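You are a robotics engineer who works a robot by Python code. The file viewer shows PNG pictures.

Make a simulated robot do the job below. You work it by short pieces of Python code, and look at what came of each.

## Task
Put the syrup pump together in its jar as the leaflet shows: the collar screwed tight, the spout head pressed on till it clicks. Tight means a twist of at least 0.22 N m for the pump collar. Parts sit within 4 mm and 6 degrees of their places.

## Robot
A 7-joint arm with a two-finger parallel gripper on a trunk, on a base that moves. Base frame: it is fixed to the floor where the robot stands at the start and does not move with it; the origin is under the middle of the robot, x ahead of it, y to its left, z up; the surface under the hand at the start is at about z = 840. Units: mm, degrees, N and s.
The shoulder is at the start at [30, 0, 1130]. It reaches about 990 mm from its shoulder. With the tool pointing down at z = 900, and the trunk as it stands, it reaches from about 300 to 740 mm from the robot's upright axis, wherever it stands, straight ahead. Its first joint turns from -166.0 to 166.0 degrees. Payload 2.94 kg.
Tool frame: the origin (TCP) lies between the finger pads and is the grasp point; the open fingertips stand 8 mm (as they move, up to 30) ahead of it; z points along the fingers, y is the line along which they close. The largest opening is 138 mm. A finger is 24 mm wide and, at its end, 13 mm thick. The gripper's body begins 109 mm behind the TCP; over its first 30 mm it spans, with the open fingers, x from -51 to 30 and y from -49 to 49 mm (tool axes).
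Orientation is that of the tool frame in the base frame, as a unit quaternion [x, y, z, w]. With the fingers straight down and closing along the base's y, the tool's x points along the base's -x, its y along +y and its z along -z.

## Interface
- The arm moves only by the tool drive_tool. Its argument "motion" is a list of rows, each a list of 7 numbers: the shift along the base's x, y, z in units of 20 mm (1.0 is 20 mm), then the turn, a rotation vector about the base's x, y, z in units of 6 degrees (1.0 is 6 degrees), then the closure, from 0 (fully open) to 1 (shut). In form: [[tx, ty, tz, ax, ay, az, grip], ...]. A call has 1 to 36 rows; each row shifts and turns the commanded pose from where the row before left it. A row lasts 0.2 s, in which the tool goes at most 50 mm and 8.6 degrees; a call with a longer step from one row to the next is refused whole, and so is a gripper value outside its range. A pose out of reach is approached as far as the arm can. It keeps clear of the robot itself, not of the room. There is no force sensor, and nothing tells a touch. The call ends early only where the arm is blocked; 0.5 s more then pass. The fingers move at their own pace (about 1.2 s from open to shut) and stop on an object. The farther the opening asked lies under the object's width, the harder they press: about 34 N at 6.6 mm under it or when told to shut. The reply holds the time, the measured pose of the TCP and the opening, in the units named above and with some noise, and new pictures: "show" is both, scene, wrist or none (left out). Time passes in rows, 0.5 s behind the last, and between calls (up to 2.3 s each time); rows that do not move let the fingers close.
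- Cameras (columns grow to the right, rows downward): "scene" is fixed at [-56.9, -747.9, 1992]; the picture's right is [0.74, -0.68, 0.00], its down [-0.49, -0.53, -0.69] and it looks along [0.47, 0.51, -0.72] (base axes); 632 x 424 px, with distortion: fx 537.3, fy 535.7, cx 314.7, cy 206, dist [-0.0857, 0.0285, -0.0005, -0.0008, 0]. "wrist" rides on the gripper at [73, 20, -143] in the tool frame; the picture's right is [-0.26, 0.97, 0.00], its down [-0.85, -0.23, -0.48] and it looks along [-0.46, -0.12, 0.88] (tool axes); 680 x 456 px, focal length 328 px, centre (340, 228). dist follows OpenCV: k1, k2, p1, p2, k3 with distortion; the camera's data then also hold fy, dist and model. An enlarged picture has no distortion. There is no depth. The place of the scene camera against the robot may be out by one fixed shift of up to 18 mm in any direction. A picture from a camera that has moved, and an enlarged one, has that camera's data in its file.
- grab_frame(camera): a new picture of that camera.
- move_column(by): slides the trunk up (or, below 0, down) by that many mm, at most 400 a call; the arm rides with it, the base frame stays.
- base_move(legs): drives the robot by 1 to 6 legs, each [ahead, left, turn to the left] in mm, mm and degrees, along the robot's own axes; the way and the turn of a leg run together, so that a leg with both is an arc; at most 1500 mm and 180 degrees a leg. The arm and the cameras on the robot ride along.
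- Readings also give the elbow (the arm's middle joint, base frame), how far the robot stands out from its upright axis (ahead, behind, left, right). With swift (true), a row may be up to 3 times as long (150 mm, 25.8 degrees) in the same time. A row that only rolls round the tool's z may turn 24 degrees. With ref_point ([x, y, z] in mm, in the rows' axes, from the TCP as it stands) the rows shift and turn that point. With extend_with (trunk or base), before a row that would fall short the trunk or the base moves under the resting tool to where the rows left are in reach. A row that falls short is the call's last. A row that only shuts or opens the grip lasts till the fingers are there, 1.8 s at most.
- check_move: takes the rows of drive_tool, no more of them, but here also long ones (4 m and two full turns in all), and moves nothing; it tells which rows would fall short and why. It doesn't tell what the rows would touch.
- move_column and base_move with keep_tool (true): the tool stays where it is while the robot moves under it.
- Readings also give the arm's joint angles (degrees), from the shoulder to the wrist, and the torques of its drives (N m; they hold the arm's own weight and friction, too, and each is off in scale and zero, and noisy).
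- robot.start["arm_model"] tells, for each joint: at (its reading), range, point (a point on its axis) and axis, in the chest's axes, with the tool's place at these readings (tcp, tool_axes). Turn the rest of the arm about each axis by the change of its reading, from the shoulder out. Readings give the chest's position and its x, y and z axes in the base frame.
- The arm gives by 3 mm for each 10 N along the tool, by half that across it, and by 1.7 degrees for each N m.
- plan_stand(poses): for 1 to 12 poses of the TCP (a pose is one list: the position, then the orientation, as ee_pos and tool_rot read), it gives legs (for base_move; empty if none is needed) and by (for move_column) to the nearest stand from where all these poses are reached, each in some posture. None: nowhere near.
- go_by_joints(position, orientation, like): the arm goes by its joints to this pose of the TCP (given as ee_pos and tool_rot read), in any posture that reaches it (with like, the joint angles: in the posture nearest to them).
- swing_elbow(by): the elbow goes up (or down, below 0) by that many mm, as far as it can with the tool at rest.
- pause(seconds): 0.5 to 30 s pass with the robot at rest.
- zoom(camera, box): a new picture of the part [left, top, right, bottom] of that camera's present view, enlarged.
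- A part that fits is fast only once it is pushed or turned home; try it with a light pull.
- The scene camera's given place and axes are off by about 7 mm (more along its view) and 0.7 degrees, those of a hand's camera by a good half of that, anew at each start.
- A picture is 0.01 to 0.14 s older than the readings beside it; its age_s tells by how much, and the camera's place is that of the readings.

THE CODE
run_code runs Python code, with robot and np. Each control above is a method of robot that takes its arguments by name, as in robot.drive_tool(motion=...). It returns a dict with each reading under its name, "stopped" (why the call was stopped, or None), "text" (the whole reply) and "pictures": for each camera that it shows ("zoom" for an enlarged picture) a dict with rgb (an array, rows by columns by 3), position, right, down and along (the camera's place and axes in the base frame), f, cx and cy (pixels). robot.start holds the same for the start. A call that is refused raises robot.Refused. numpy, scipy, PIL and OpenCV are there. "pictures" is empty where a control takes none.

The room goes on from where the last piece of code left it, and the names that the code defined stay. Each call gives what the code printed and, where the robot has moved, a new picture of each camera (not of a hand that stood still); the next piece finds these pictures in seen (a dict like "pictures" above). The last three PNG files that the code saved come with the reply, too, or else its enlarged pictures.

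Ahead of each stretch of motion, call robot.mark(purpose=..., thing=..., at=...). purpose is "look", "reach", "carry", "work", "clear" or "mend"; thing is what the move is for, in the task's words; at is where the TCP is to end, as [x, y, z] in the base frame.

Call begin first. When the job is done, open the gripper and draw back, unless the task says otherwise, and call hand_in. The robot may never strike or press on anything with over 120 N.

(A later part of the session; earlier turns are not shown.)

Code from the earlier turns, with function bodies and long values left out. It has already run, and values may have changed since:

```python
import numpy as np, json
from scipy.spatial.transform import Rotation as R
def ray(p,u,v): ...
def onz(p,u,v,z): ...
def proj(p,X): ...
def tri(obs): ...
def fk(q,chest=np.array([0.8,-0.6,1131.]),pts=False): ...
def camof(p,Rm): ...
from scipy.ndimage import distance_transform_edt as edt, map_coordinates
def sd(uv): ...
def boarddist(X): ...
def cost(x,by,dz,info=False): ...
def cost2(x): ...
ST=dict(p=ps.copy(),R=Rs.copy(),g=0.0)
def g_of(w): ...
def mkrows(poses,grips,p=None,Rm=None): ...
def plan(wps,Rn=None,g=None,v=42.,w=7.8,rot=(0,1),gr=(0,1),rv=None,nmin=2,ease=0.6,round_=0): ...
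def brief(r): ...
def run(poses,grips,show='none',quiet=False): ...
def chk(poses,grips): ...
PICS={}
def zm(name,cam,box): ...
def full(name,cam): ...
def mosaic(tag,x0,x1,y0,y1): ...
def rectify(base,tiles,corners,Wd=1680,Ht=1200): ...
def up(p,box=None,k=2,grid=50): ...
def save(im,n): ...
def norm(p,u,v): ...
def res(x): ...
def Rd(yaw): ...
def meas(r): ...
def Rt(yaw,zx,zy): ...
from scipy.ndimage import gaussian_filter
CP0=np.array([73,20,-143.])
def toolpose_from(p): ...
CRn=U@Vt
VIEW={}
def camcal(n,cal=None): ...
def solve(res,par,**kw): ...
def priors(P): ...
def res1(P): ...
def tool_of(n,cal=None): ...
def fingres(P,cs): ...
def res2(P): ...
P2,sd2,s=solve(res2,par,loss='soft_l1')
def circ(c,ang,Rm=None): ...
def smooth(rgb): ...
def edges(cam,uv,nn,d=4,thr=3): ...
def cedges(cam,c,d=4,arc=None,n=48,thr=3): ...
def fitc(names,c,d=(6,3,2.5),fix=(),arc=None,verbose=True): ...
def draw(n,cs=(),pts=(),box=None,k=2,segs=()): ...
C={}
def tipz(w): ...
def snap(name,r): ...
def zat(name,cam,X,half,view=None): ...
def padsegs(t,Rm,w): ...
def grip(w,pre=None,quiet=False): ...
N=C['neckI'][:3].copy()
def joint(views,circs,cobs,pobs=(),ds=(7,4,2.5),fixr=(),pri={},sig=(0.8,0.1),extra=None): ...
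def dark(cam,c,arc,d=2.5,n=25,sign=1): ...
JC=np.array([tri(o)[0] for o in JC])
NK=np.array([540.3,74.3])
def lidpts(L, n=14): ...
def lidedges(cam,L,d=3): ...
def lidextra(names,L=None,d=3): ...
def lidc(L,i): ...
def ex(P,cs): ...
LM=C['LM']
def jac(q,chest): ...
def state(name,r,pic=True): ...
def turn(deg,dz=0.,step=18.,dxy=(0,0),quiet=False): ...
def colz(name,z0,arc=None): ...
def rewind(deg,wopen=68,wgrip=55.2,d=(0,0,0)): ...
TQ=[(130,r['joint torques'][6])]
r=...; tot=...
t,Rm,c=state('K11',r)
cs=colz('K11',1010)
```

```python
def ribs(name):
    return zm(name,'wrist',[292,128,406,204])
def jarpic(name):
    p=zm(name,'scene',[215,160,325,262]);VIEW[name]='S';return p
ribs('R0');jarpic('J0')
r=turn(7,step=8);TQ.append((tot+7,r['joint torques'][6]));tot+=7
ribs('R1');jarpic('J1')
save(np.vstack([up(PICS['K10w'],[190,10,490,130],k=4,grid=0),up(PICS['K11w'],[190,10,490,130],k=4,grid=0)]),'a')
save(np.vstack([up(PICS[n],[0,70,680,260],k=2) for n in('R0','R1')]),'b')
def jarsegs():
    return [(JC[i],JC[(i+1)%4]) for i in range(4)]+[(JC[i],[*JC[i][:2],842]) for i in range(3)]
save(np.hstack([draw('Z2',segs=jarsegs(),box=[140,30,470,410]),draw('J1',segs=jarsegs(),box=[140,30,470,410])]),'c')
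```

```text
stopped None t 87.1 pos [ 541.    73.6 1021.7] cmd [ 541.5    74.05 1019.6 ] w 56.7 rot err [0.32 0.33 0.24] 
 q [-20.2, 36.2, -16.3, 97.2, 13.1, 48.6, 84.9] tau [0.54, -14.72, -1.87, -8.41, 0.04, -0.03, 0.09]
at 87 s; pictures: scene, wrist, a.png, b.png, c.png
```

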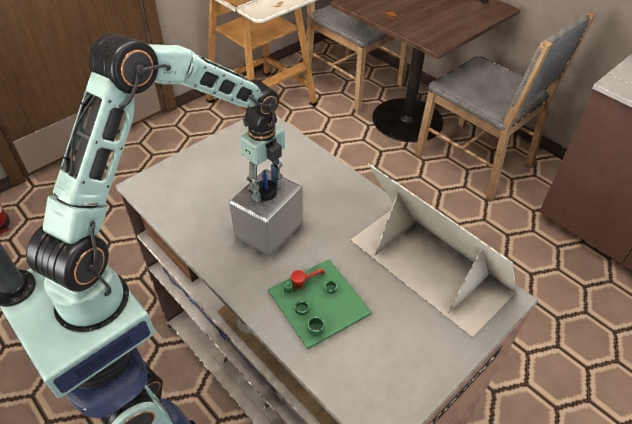

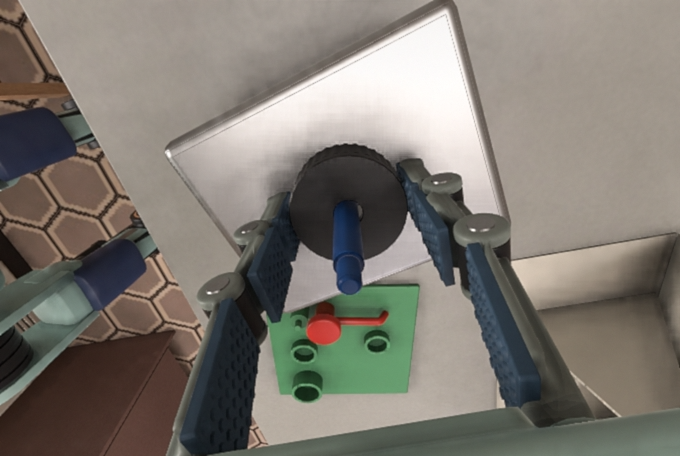

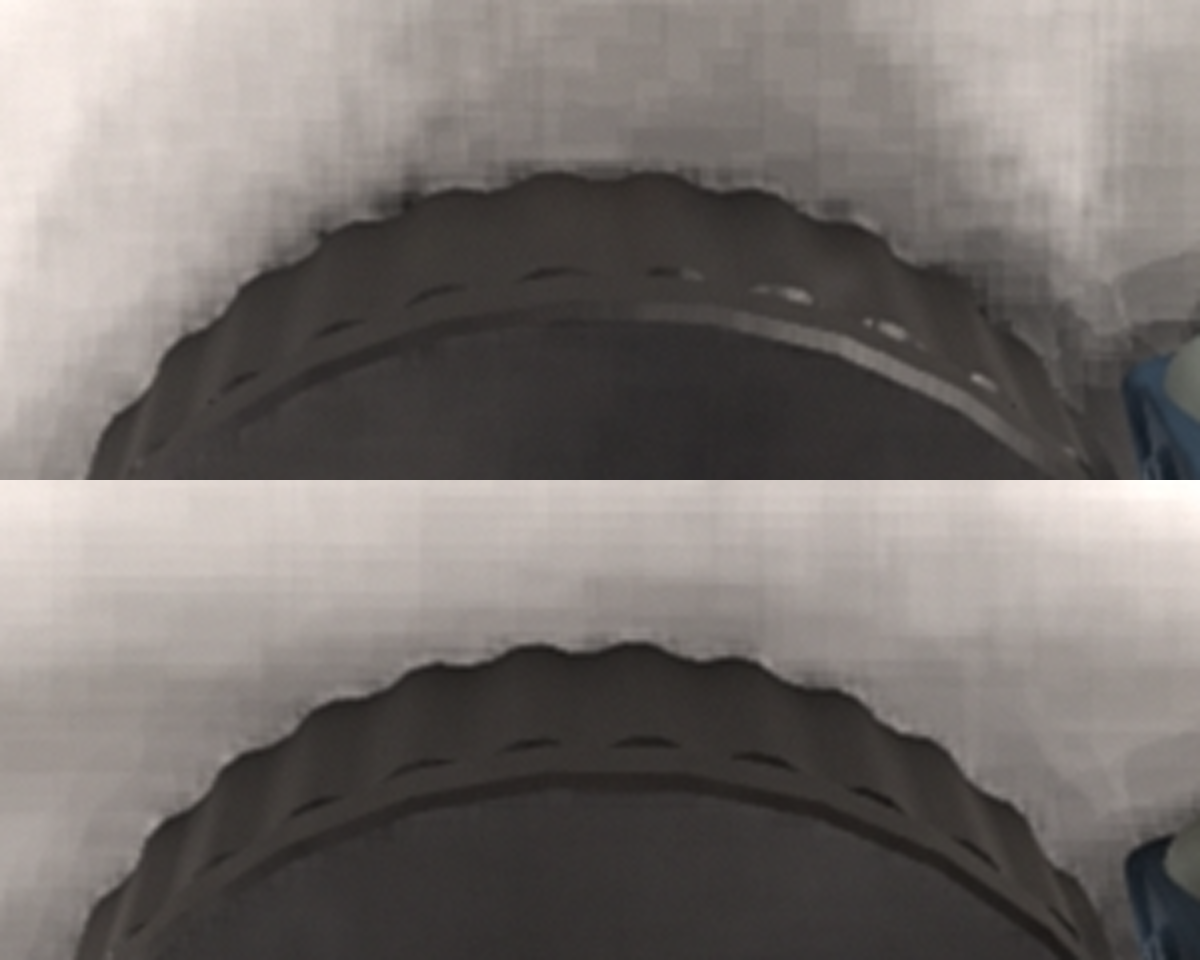

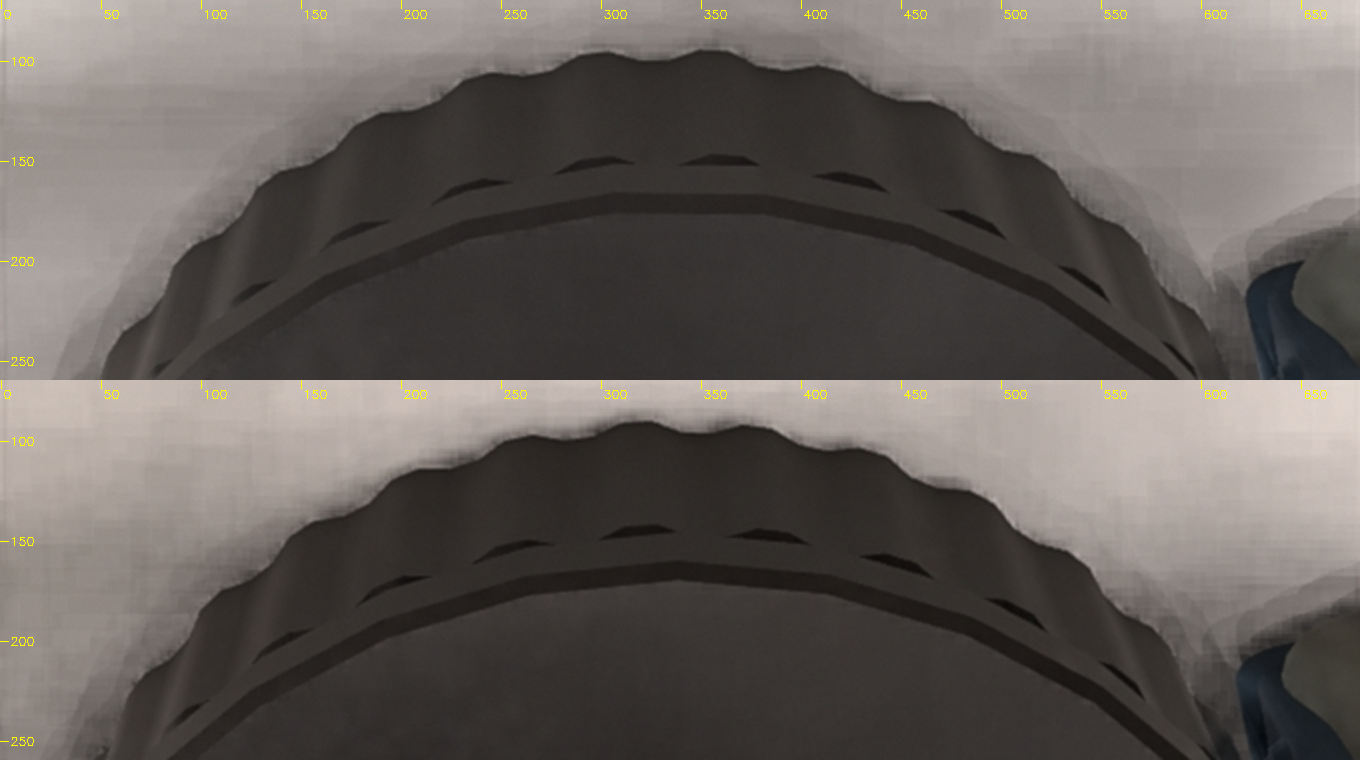

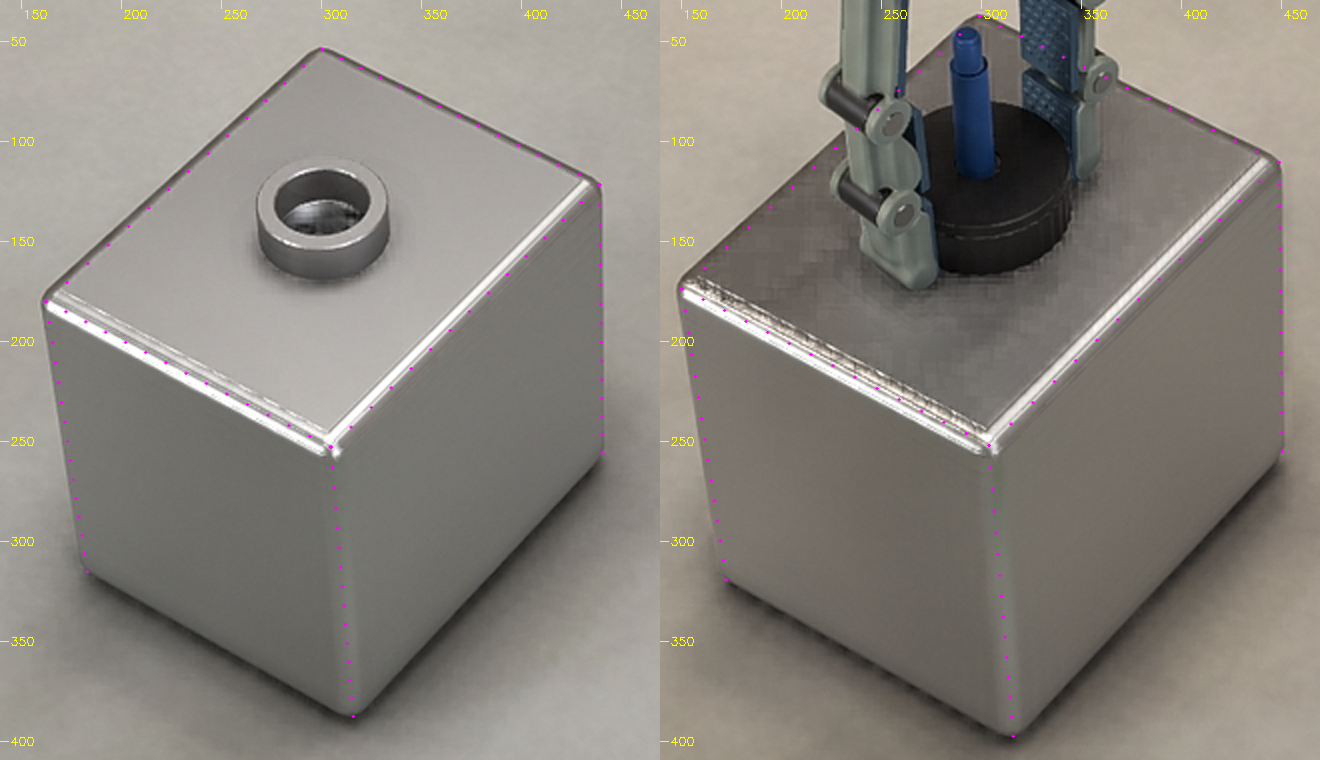

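```python
r=grip(44);ribs('R2');RB=['R2']
for i in range(3):
    r=turn(6,step=8,quiet=True);tot+=6;TQ.append((tot,r['joint torques'][6]));RB.append(f'R{3+i}');ribs(RB[-1])
    print(tot,r['joint torques'],r['joint angles'][6],R.from_matrix(meas(r)[1]@ST['R'].T).as_rotvec(degrees=True),r['ee_pos'],r['width'])
    if r['joint torques'][6]>0.27: break
jarpic('J2')
save(np.vstack([up(PICS[n],[0,70,680,230],k=2) for n in RB]),'b')
save(np.hstack([draw('J1',segs=jarsegs(),box=[140,30,470,410]),draw('J2',segs=jarsegs(),box=[140,30,470,410])]),'c')
```

```text
stopped None t 87.8 pos [ 541.    73.7 1021.8] cmd [ 541.5    74.05 1019.6 ] w 56.7 rot err [ 0.24  0.25 -0.08] 
 q [-20.3, 36.3, -16.4, 97.2, 13.2, 48.6, 85.2] tau [0.65, -15.09, -1.48, -7.8, -0.02, -0.39, -0.14]
263 [1.03, -14.85, -1.92, -8.41, 0.3, -0.03, 0.38] 89.8 [0.17 0.16 0.32] [541.0, 73.3, 1021.8] 56.3
at 88 s; pictures: scene, wrist, b.png, c.png
```

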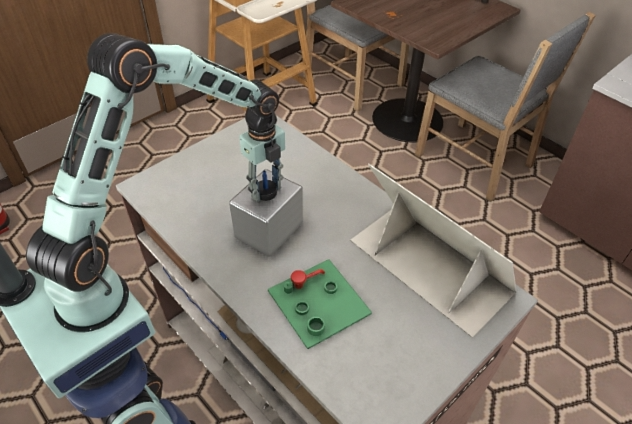

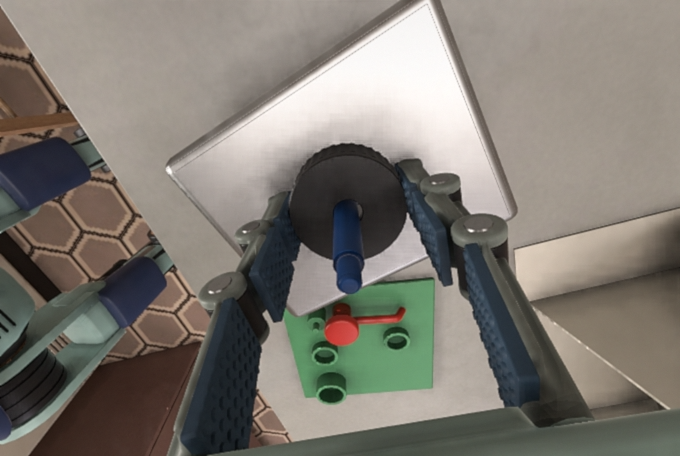

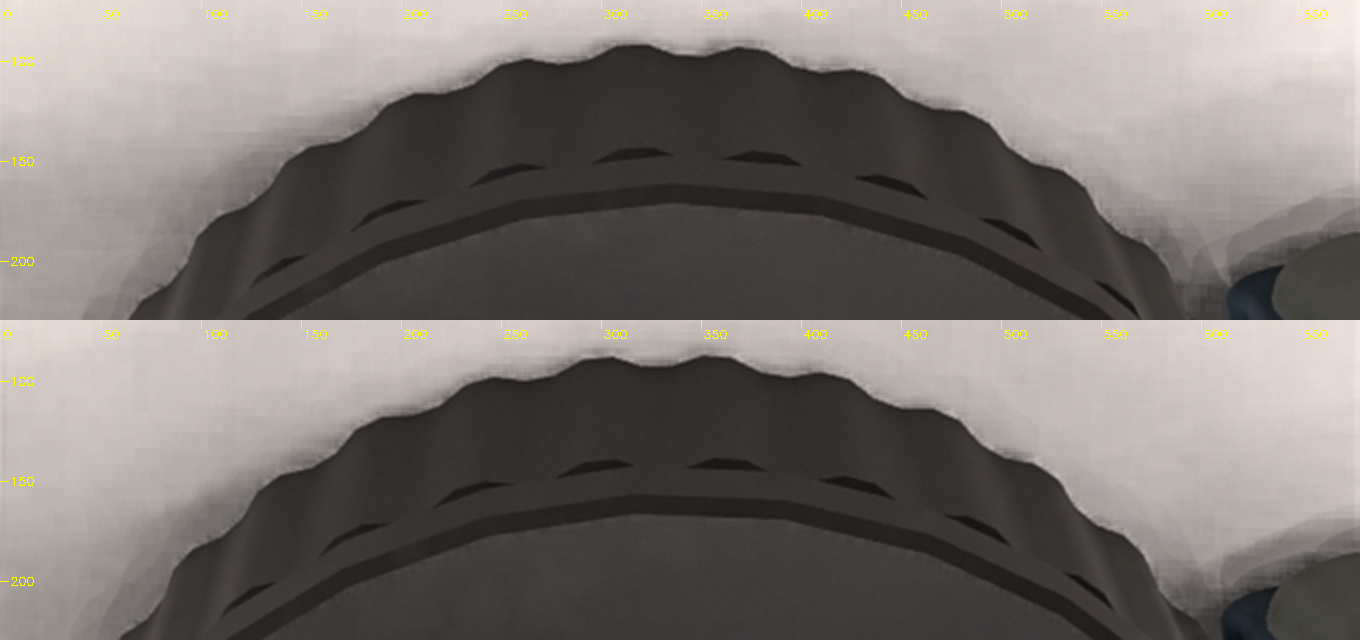

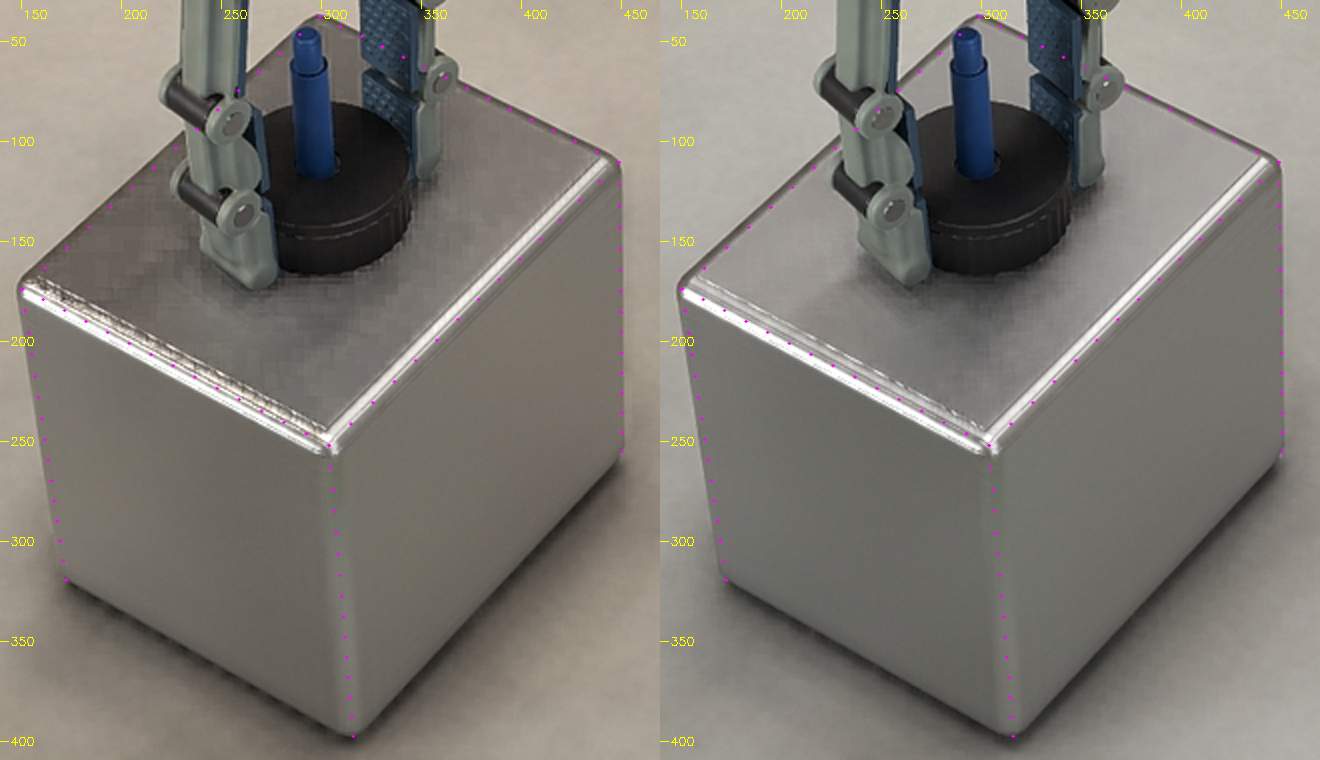

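```python
r=robot.pause(seconds=0.5);print(r['joint torques'],r['width'])
joint(['G4'],{},[('G4m','collar',(100,260)),('G4m','hole',None),('G4h','cap',(30,150))],[('G4w',P2['tip'],355.5,350.5),('G4h',P2['peg'],89,223)],ds=(7,4,2.5))
def spout_axis(n,z,yaw0=-11,rng_=(26,58)):
    cam=camcal(n);G=cam['rgb'].astype(float);red=gaussian_filter(G[...,0]-G[...,1],0.7);out=[]
    e=np.array([np.cos(np.radians(yaw0)),np.sin(np.radians(yaw0)),0]);f=np.array([-e[1],e[0],0]);ts=np.arange(-9,9,.05)
    for s_ in np.linspace(*rng_,9):
        X=np.r_[C['cap'][:2],z]+e*s_+f*ts[:,None];uv=proj(cam,X);v=map_coordinates(red,[uv[:,1]-.5,uv[:,0]-.5],order=1)>25
        if v.any() and not v[0] and not v[-1]:
            m=(ts[v].min()+ts[v].max())/2;out.append((s_,m,ts[v].max()-ts[v].min()))
    return np.array(out)
for n in('G3h','G4h','Sm','Mm1','Bmat','K1j'):
    for z in(864,868):
        a=spout_axis(n,z)
        if len(a)>2:k=np.polyfit(a[:,0],a[:,1],1);print(n,z,len(a),'yaw',round(-11+np.degrees(k[0]),2),'offset at axis',k[1].round(2),'mean',a[:,1].mean().round(2),'w',a[:,2].mean().round(2))
hx,hy=C['cap'][:2];hd=[[hx,hy,884.5,17.5],[hx,hy,882.5,20],[hx,hy,873,20],[hx,hy,843.5,12]]
save(draw('G4h',hd[:2]),'a');save(draw('Sm',hd,box=[100,130,350,290],k=5),'b');save(draw('G5h',hd),'c')
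```

```text
[0.95, -15.29, -1.67, -8.02, 0.27, -0.4, 0.17] 56.3
G4 [-0.27  1.98 -0.47 -0.36  0.2  -0.  ] sd [0.67 0.28 0.32 0.09 0.19 0.04]
[('G4m', 'collar', 32, 0.71), ('G4m', 'hole', 30, 0.85), ('G4h', 'cap', 31, 0.13)]
G3h 864 9 yaw -13.46 offset at axis -0.14 mean -1.94 w 9.49
G3h 868 9 yaw -13.42 offset at axis 0.19 mean -1.58 w 9.27
G4h 864 9 yaw -18.4 offset at axis 3.01 mean -2.41 w 7.94
G4h 868 9 yaw -18.83 offset at axis 3.23 mean -2.51 w 7.59
Sm 864 8 yaw -13.28 offset at axis 0.77 mean -0.98 w 11.11
Sm 868 4 yaw -13.08 offset at axis -1.9 mean -3.06 w 11.05
Mm1 864 9 yaw -13.17 offset at axis -0.2 mean -1.79 w 9.69
Mm1 868 9 yaw -13.22 offset at axis -0.11 mean -1.74 w 9.62
Bmat 864 8 yaw -13.18 offset at axis -0.18 mean -1.85 w 10.16
Bmat 868 8 yaw -13.34 offset at axis 1.49 mean -0.3 w 10.08
K1j 864 9 yaw -13.63 offset at axis 1.22 mean -0.71 w 10.79
K1j 868 9 yaw -13.6 offset at axis 3.22 mean 1.32 w 10.67
at 89 s; pictures: scene, wrist, a.png, b.png, c.png
```

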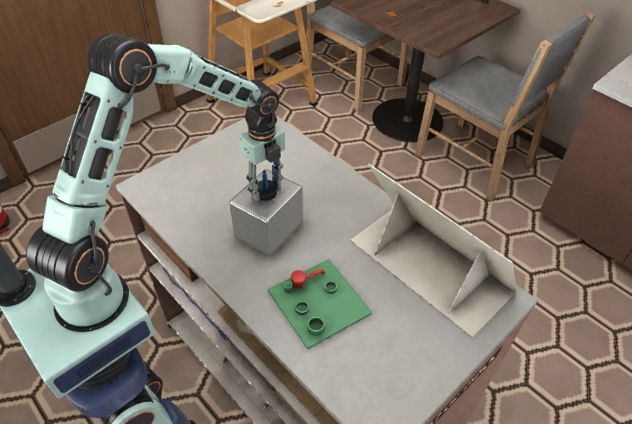

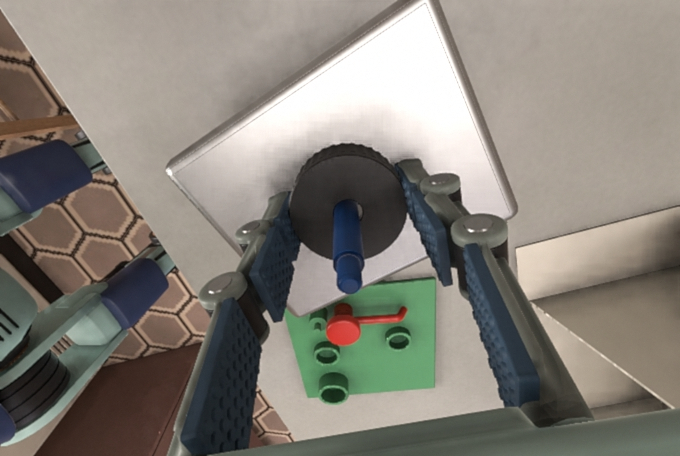

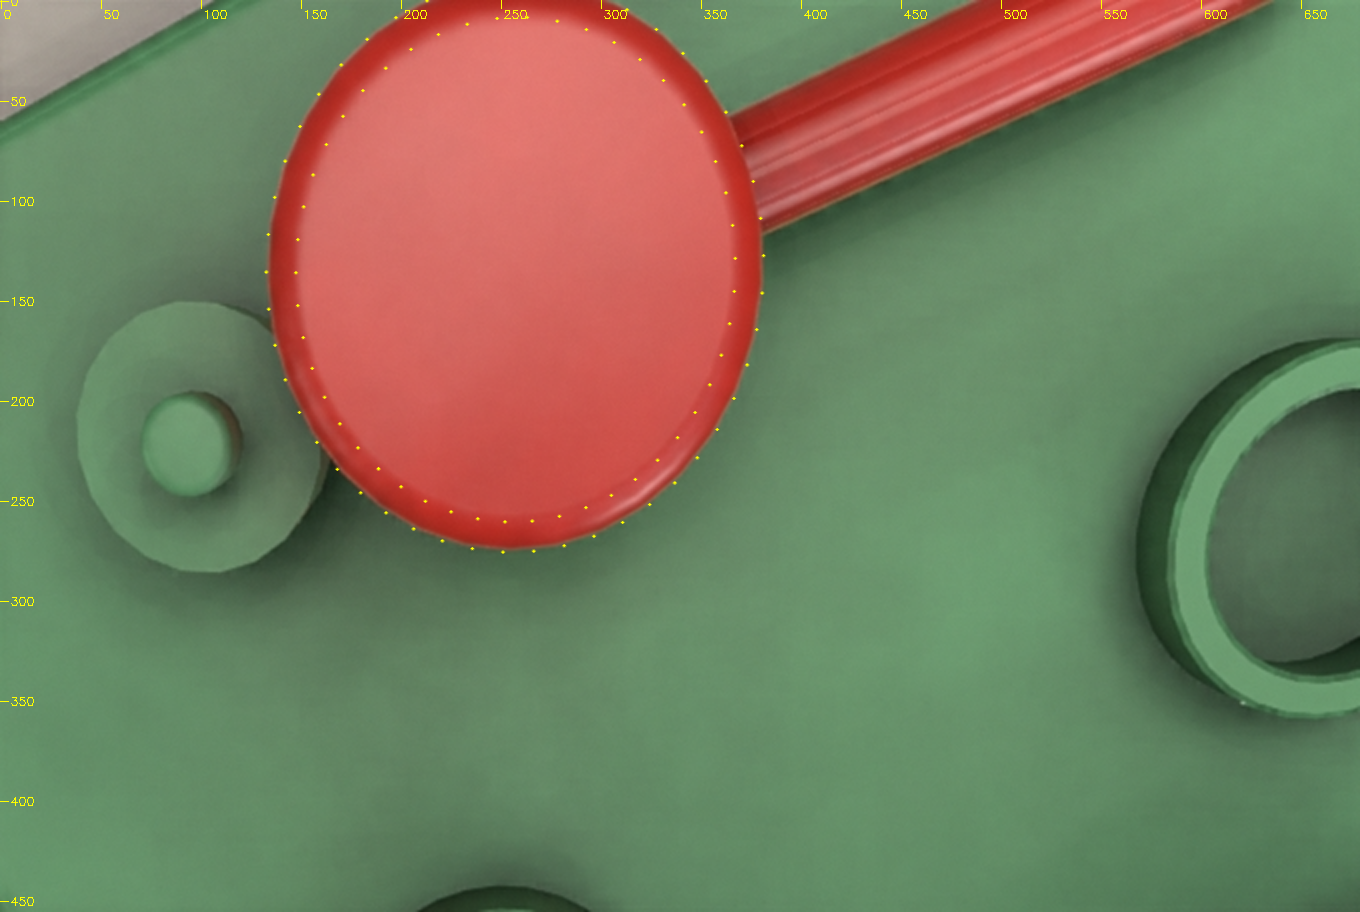

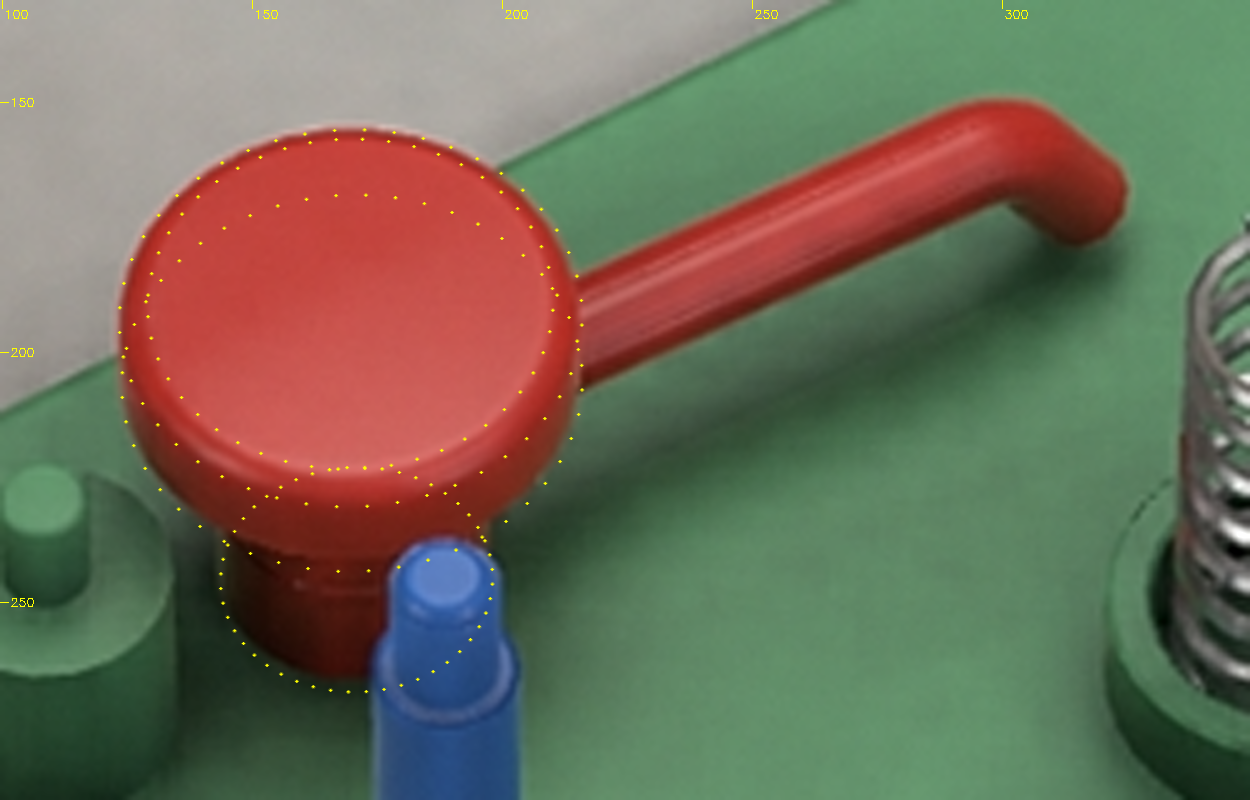

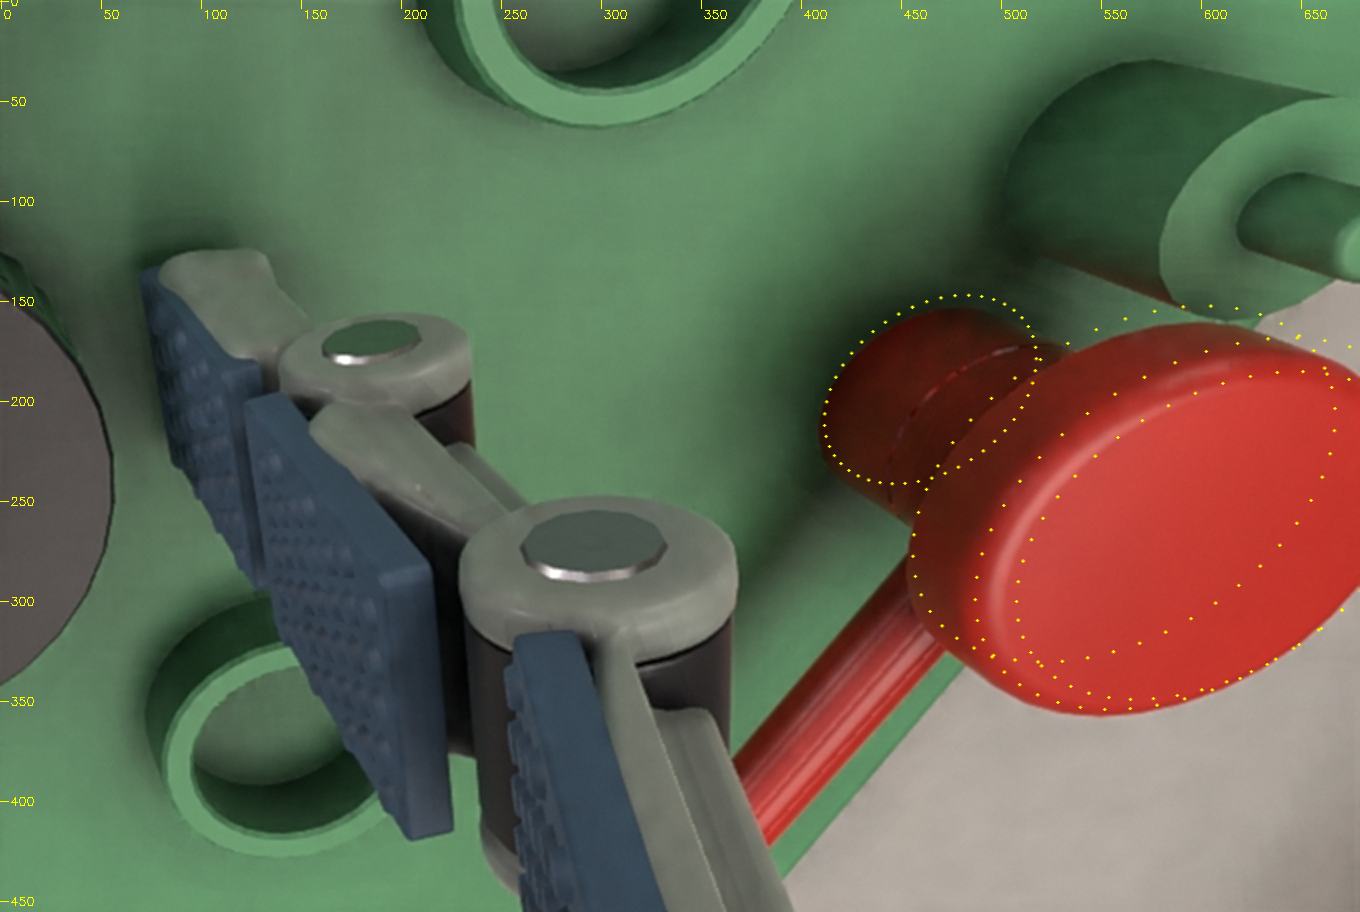

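```python
ribs('R4');t,Rm=snap('K12',r)
def ribphase(n):
    # rib positions along the collar's lower outline, as an angle in the tool frame
    p=PICS[n];cam=camcal(p);o,Cc=toolpose_from(p);Rm=Cc@CRn.T;t=o-Rm@CP0
    G=gaussian_filter(p['rgb'].astype(float).mean(2),0.8);ang=np.arange(-50,25,0.25);rr=np.arange(26,33,0.05);R_=[]
    for a in ang:
        X=t+(np.stack([rr*np.cos(np.radians(a)),-rr*np.sin(np.radians(a)),0*rr+32.5],1))@Rm.T;uv=proj(cam,X);v=map_coordinates(G,[uv[:,1]-.5,uv[:,0]-.5],order=1)
        R_.append(rr[np.argmax(np.diff(gaussian_filter(v,2)))])
    R_=np.array(R_);R_-=np.polyval(np.polyfit(ang,R_,3),ang)
    best=max(range(24,44),key=lambda k:abs((R_*np.exp(1j*k*np.radians(ang))).sum()))
    return best,np.degrees(np.angle((R_*np.exp(1j*30*np.radians(ang))).sum()))/30,np.degrees(np.arctan2(Rm[1,0],Rm[0,0]))
for n in('R0','R1','R2','R3','R4'):
    k,ph,yw=ribphase(n);print(n,k,'rib in tool',round(ph,2),'tool yaw',round(yw,2),'rib in room',round((ph+yw)%12,2))
save(np.vstack([up(PICS[n],[0,70,680,230],k=2) for n in('R3','R4')]),'b')
```

```text
K12 tool [ 539.32   72.96 1020.71] -cmd [-2.18 -1.09  1.11] ee-tool [1.68 0.34 1.09] rot [0.13 0.16 0.25]
R0 35 rib in tool -0.73 tool yaw 99.96 rib in room 3.23
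R1 35 rib in tool 4.62 tool yaw 93.28 rib in room 1.9
R2 35 rib in tool 5.68 tool yaw 92.89 rib in room 2.56
R3 36 rib in tool -2.84 tool yaw 87.41 rib in room 0.57
R4 36 rib in tool -3.06 tool yaw 87.25 rib in room 0.19
at 89 s; pictures: b.png
```

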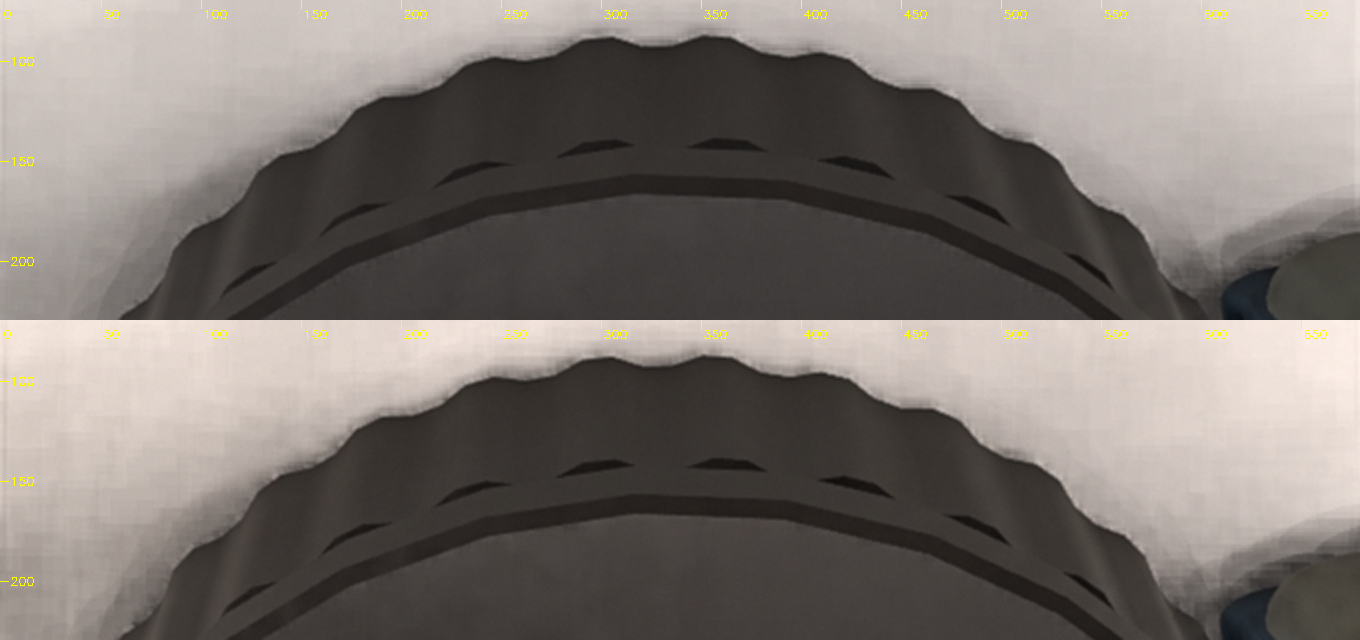

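```python
r=turn(7,step=8);tot+=7;ribs('R5');jarpic('J3')
def ribphase2(n):
    p=PICS[n];cam=camcal(p);o,Cc=toolpose_from(p);Rm=Cc@CRn.T;t=o-Rm@CP0
    G=gaussian_filter(p['rgb'].astype(float).mean(2),0.8);ang=np.arange(-20,50,0.25);rr=np.arange(26,33,0.05);R_=[]
    for a in ang:
        X=t+(np.stack([rr*np.cos(np.radians(a)),rr*np.sin(np.radians(a)),0*rr+32.5],1))@Rm.T;uv=proj(cam,X);v=map_coordinates(G,[uv[:,1]-.5,uv[:,0]-.5],order=1)
        R_.append(rr[np.argmax(np.diff(gaussian_filter(v,2)))])
    R_=np.array(R_);R_-=np.polyval(np.polyfit(ang,R_,3),ang)
    return -np.degrees(np.angle((R_*np.exp(1j*36*np.radians(ang))).sum()))/36,np.degrees(np.arctan2(Rm[1,0],Rm[0,0]))
for n in('R0','R1','R2','R3','R4','R5'):
    ph,yw=ribphase2(n);print(n,'rib in tool',round(ph,2),'tool yaw',round(yw,2),'rib in room',round((ph+yw)%10,2))
save(np.vstack([up(PICS[n],[0,70,680,230],k=2) for n in('R4','R5')]),'b')
save(np.hstack([draw('J1',segs=jarsegs(),box=[140,30,470,410]),draw('J3',segs=jarsegs(),box=[140,30,470,410])]),'c')
```

```text
stopped None t 89.5 pos [ 540.9   73.8 1021.8] cmd [ 541.5    74.05 1019.6 ] w 56.3 rot err [0.25 0.06 1.24] 
 q [-22.3, 36.6, -19.2, 97.4, 15.4, 48.8, 95.0] tau [1.5, -14.82, -2.31, -8.35, 0.48, 0.03, 0.89]
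R0 rib in tool 0.74 tool yaw 99.96 rib in room 0.7
R1 rib in tool -2.67 tool yaw 93.28 rib in room 0.61
R2 rib in tool -2.31 tool yaw 92.89 rib in room 0.58
R3 rib in tool 0.54 tool yaw 87.41 rib in room 7.95
R4 rib in tool 0.5 tool yaw 87.25 rib in room 7.75
R5 rib in tool 0.88 tool yaw 81.3 rib in room 2.18
at 89 s; pictures: scene, wrist, b.png, c.png
```

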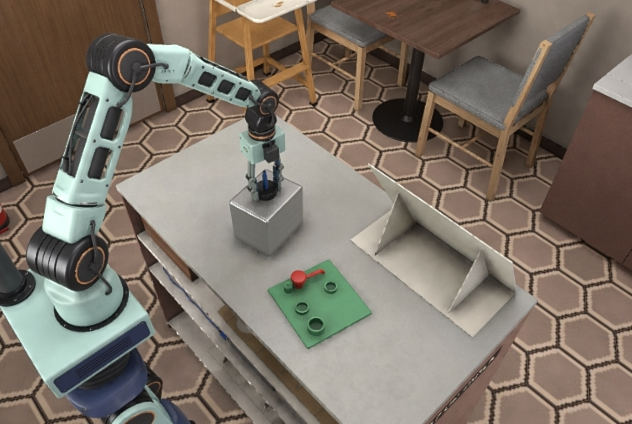

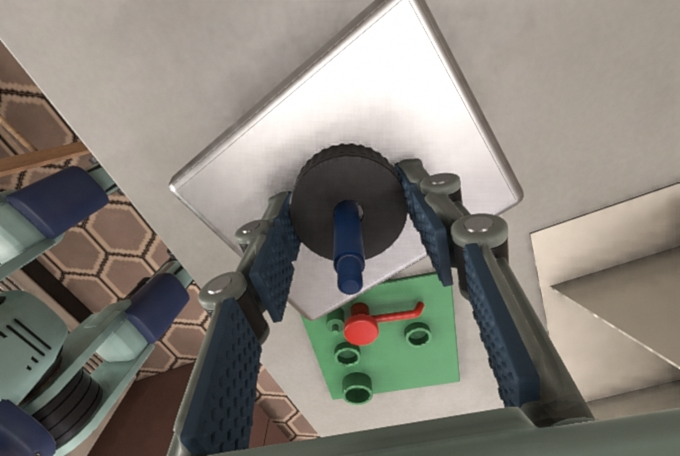

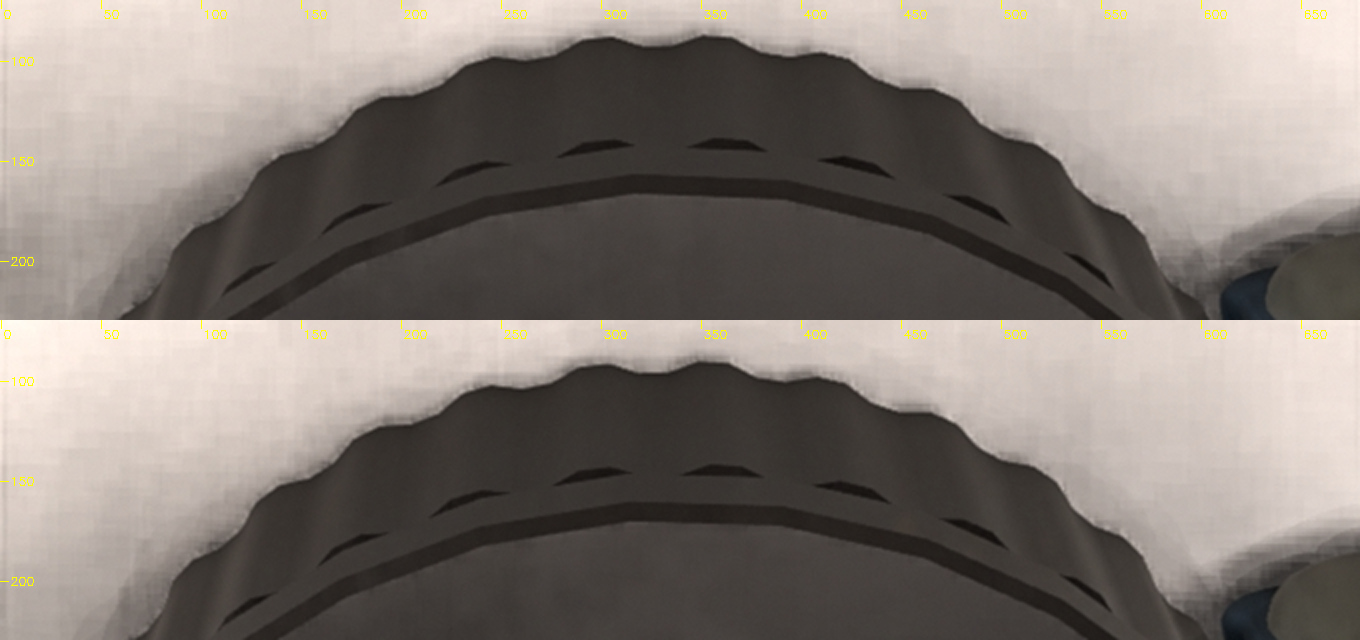

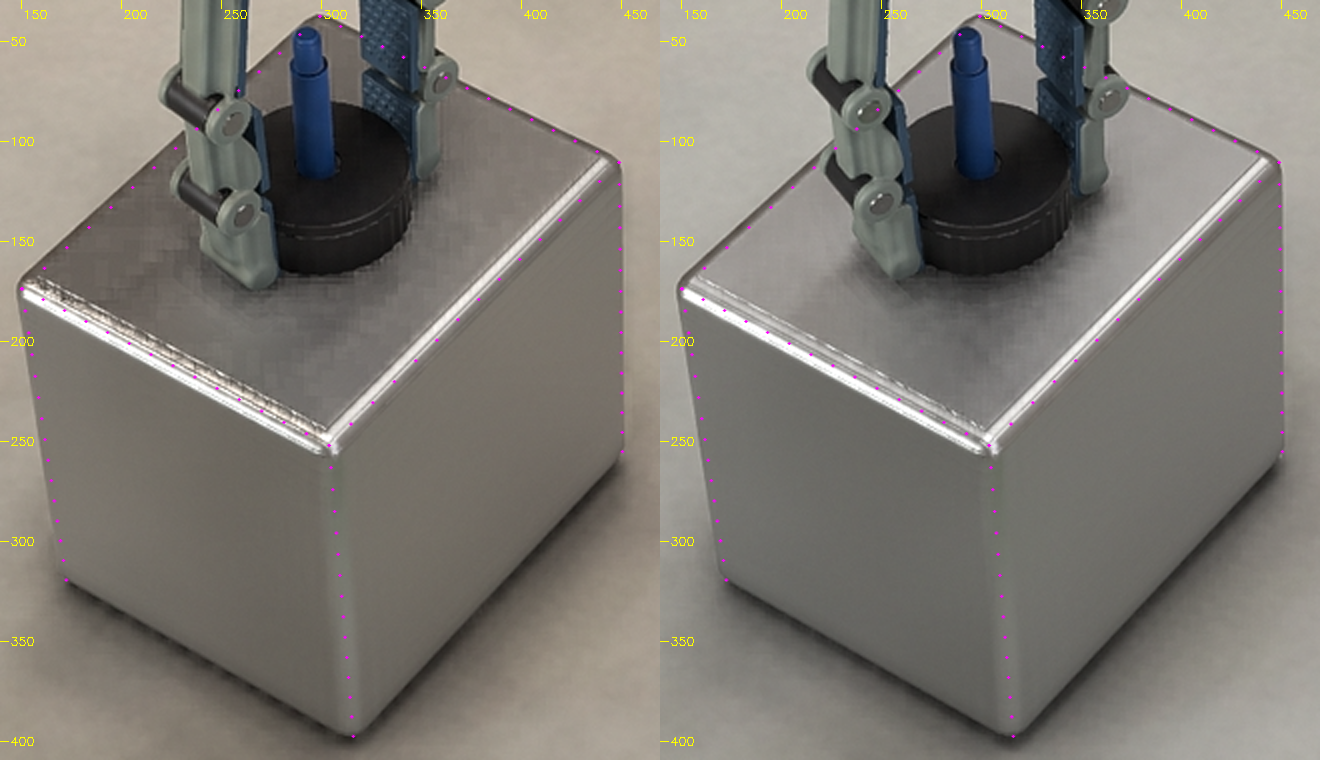

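```python
robot.mark(purpose='clear',thing='pump collar',at=[540,70,1105])
r=grip(68)
t,Rm=snap('K13',r);zat('K13w','wrist',[540,74,1030],125,'K13');zat('K13s','scene',N+[0,0,25],53);ribs('R6');ph,yw=ribphase2('R6');print('rib in room',(ph+yw)%10)
cs=colz('K13',1009.8)
robot.mark(purpose='reach',thing='spout head',at=[473.3,-127.6,895.5])
pl=plan([[541.3,73.5,1060],[540,66,1112],[510,-40,1085],[477,-120,990],[473.4,-127.3,935],[473.4,-127.5,895.3]],Rd(166.7),g=g_of(54),rot=(0.2,0.88),gr=(0.3,0.8),v=36,w=8.4,ease=0.7)
print(len(pl[0]));r=run(*pl)
t,Rm=snap('G7',r)
zat('G7w','wrist',[473,-127.6,875],125,'G7');zat('G7s','scene',[480,-127.6,870],53)
save(draw('G7w',hd[1:2],segs=padsegs(t,Rm,r['width'])),'a');save(draw('G7s',hd[1:2],segs=padsegs(t,Rm,r['width'])),'b');save(draw('K13w',[cs]),'c')
```

```text
stopped None t 90.0 pos [ 541.    73.7 1021.9] cmd [ 541.5    74.05 1019.6 ] w 68.2 rot err [ 0.25  0.06 -0.14] 
 q [-22.5, 36.6, -19.5, 97.3, 15.7, 48.8, 96.2] tau [0.35, -14.48, -2.12, -8.1, 0.04, -0.03, -0.03]
K13 tool [ 539.79   72.23 1020.59] -cmd [-1.71 -1.82  0.99] ee-tool [1.21 1.47 1.31] rot [ 0.21  0.08 -0.04]
rib in room 2.845751167801936
collar by scene [ 540.14   74.41 1010.33   28.77] 43
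21
stopped None t 94.6 pos [ 473.  -127.   897.1] cmd [ 473.4 -127.5  895.3] w 54.0 rot err [-0.23  0.03 -0.03] 
 q [13.3, 43.8, -3.2, 109.6, 4.5, 26.8, -6.3] tau [0.4, -15.28, -0.52, -5.65, -0.01, -0.06, -0.01]
G7 tool [ 474.41 -127.1   895.72] -cmd [1.01 0.4  0.42] ee-tool [-1.41  0.1   1.38] rot [-0.28 -0.04 -0.04]
at 95 s; pictures: scene, wrist, a.png, b.png, c.png
```

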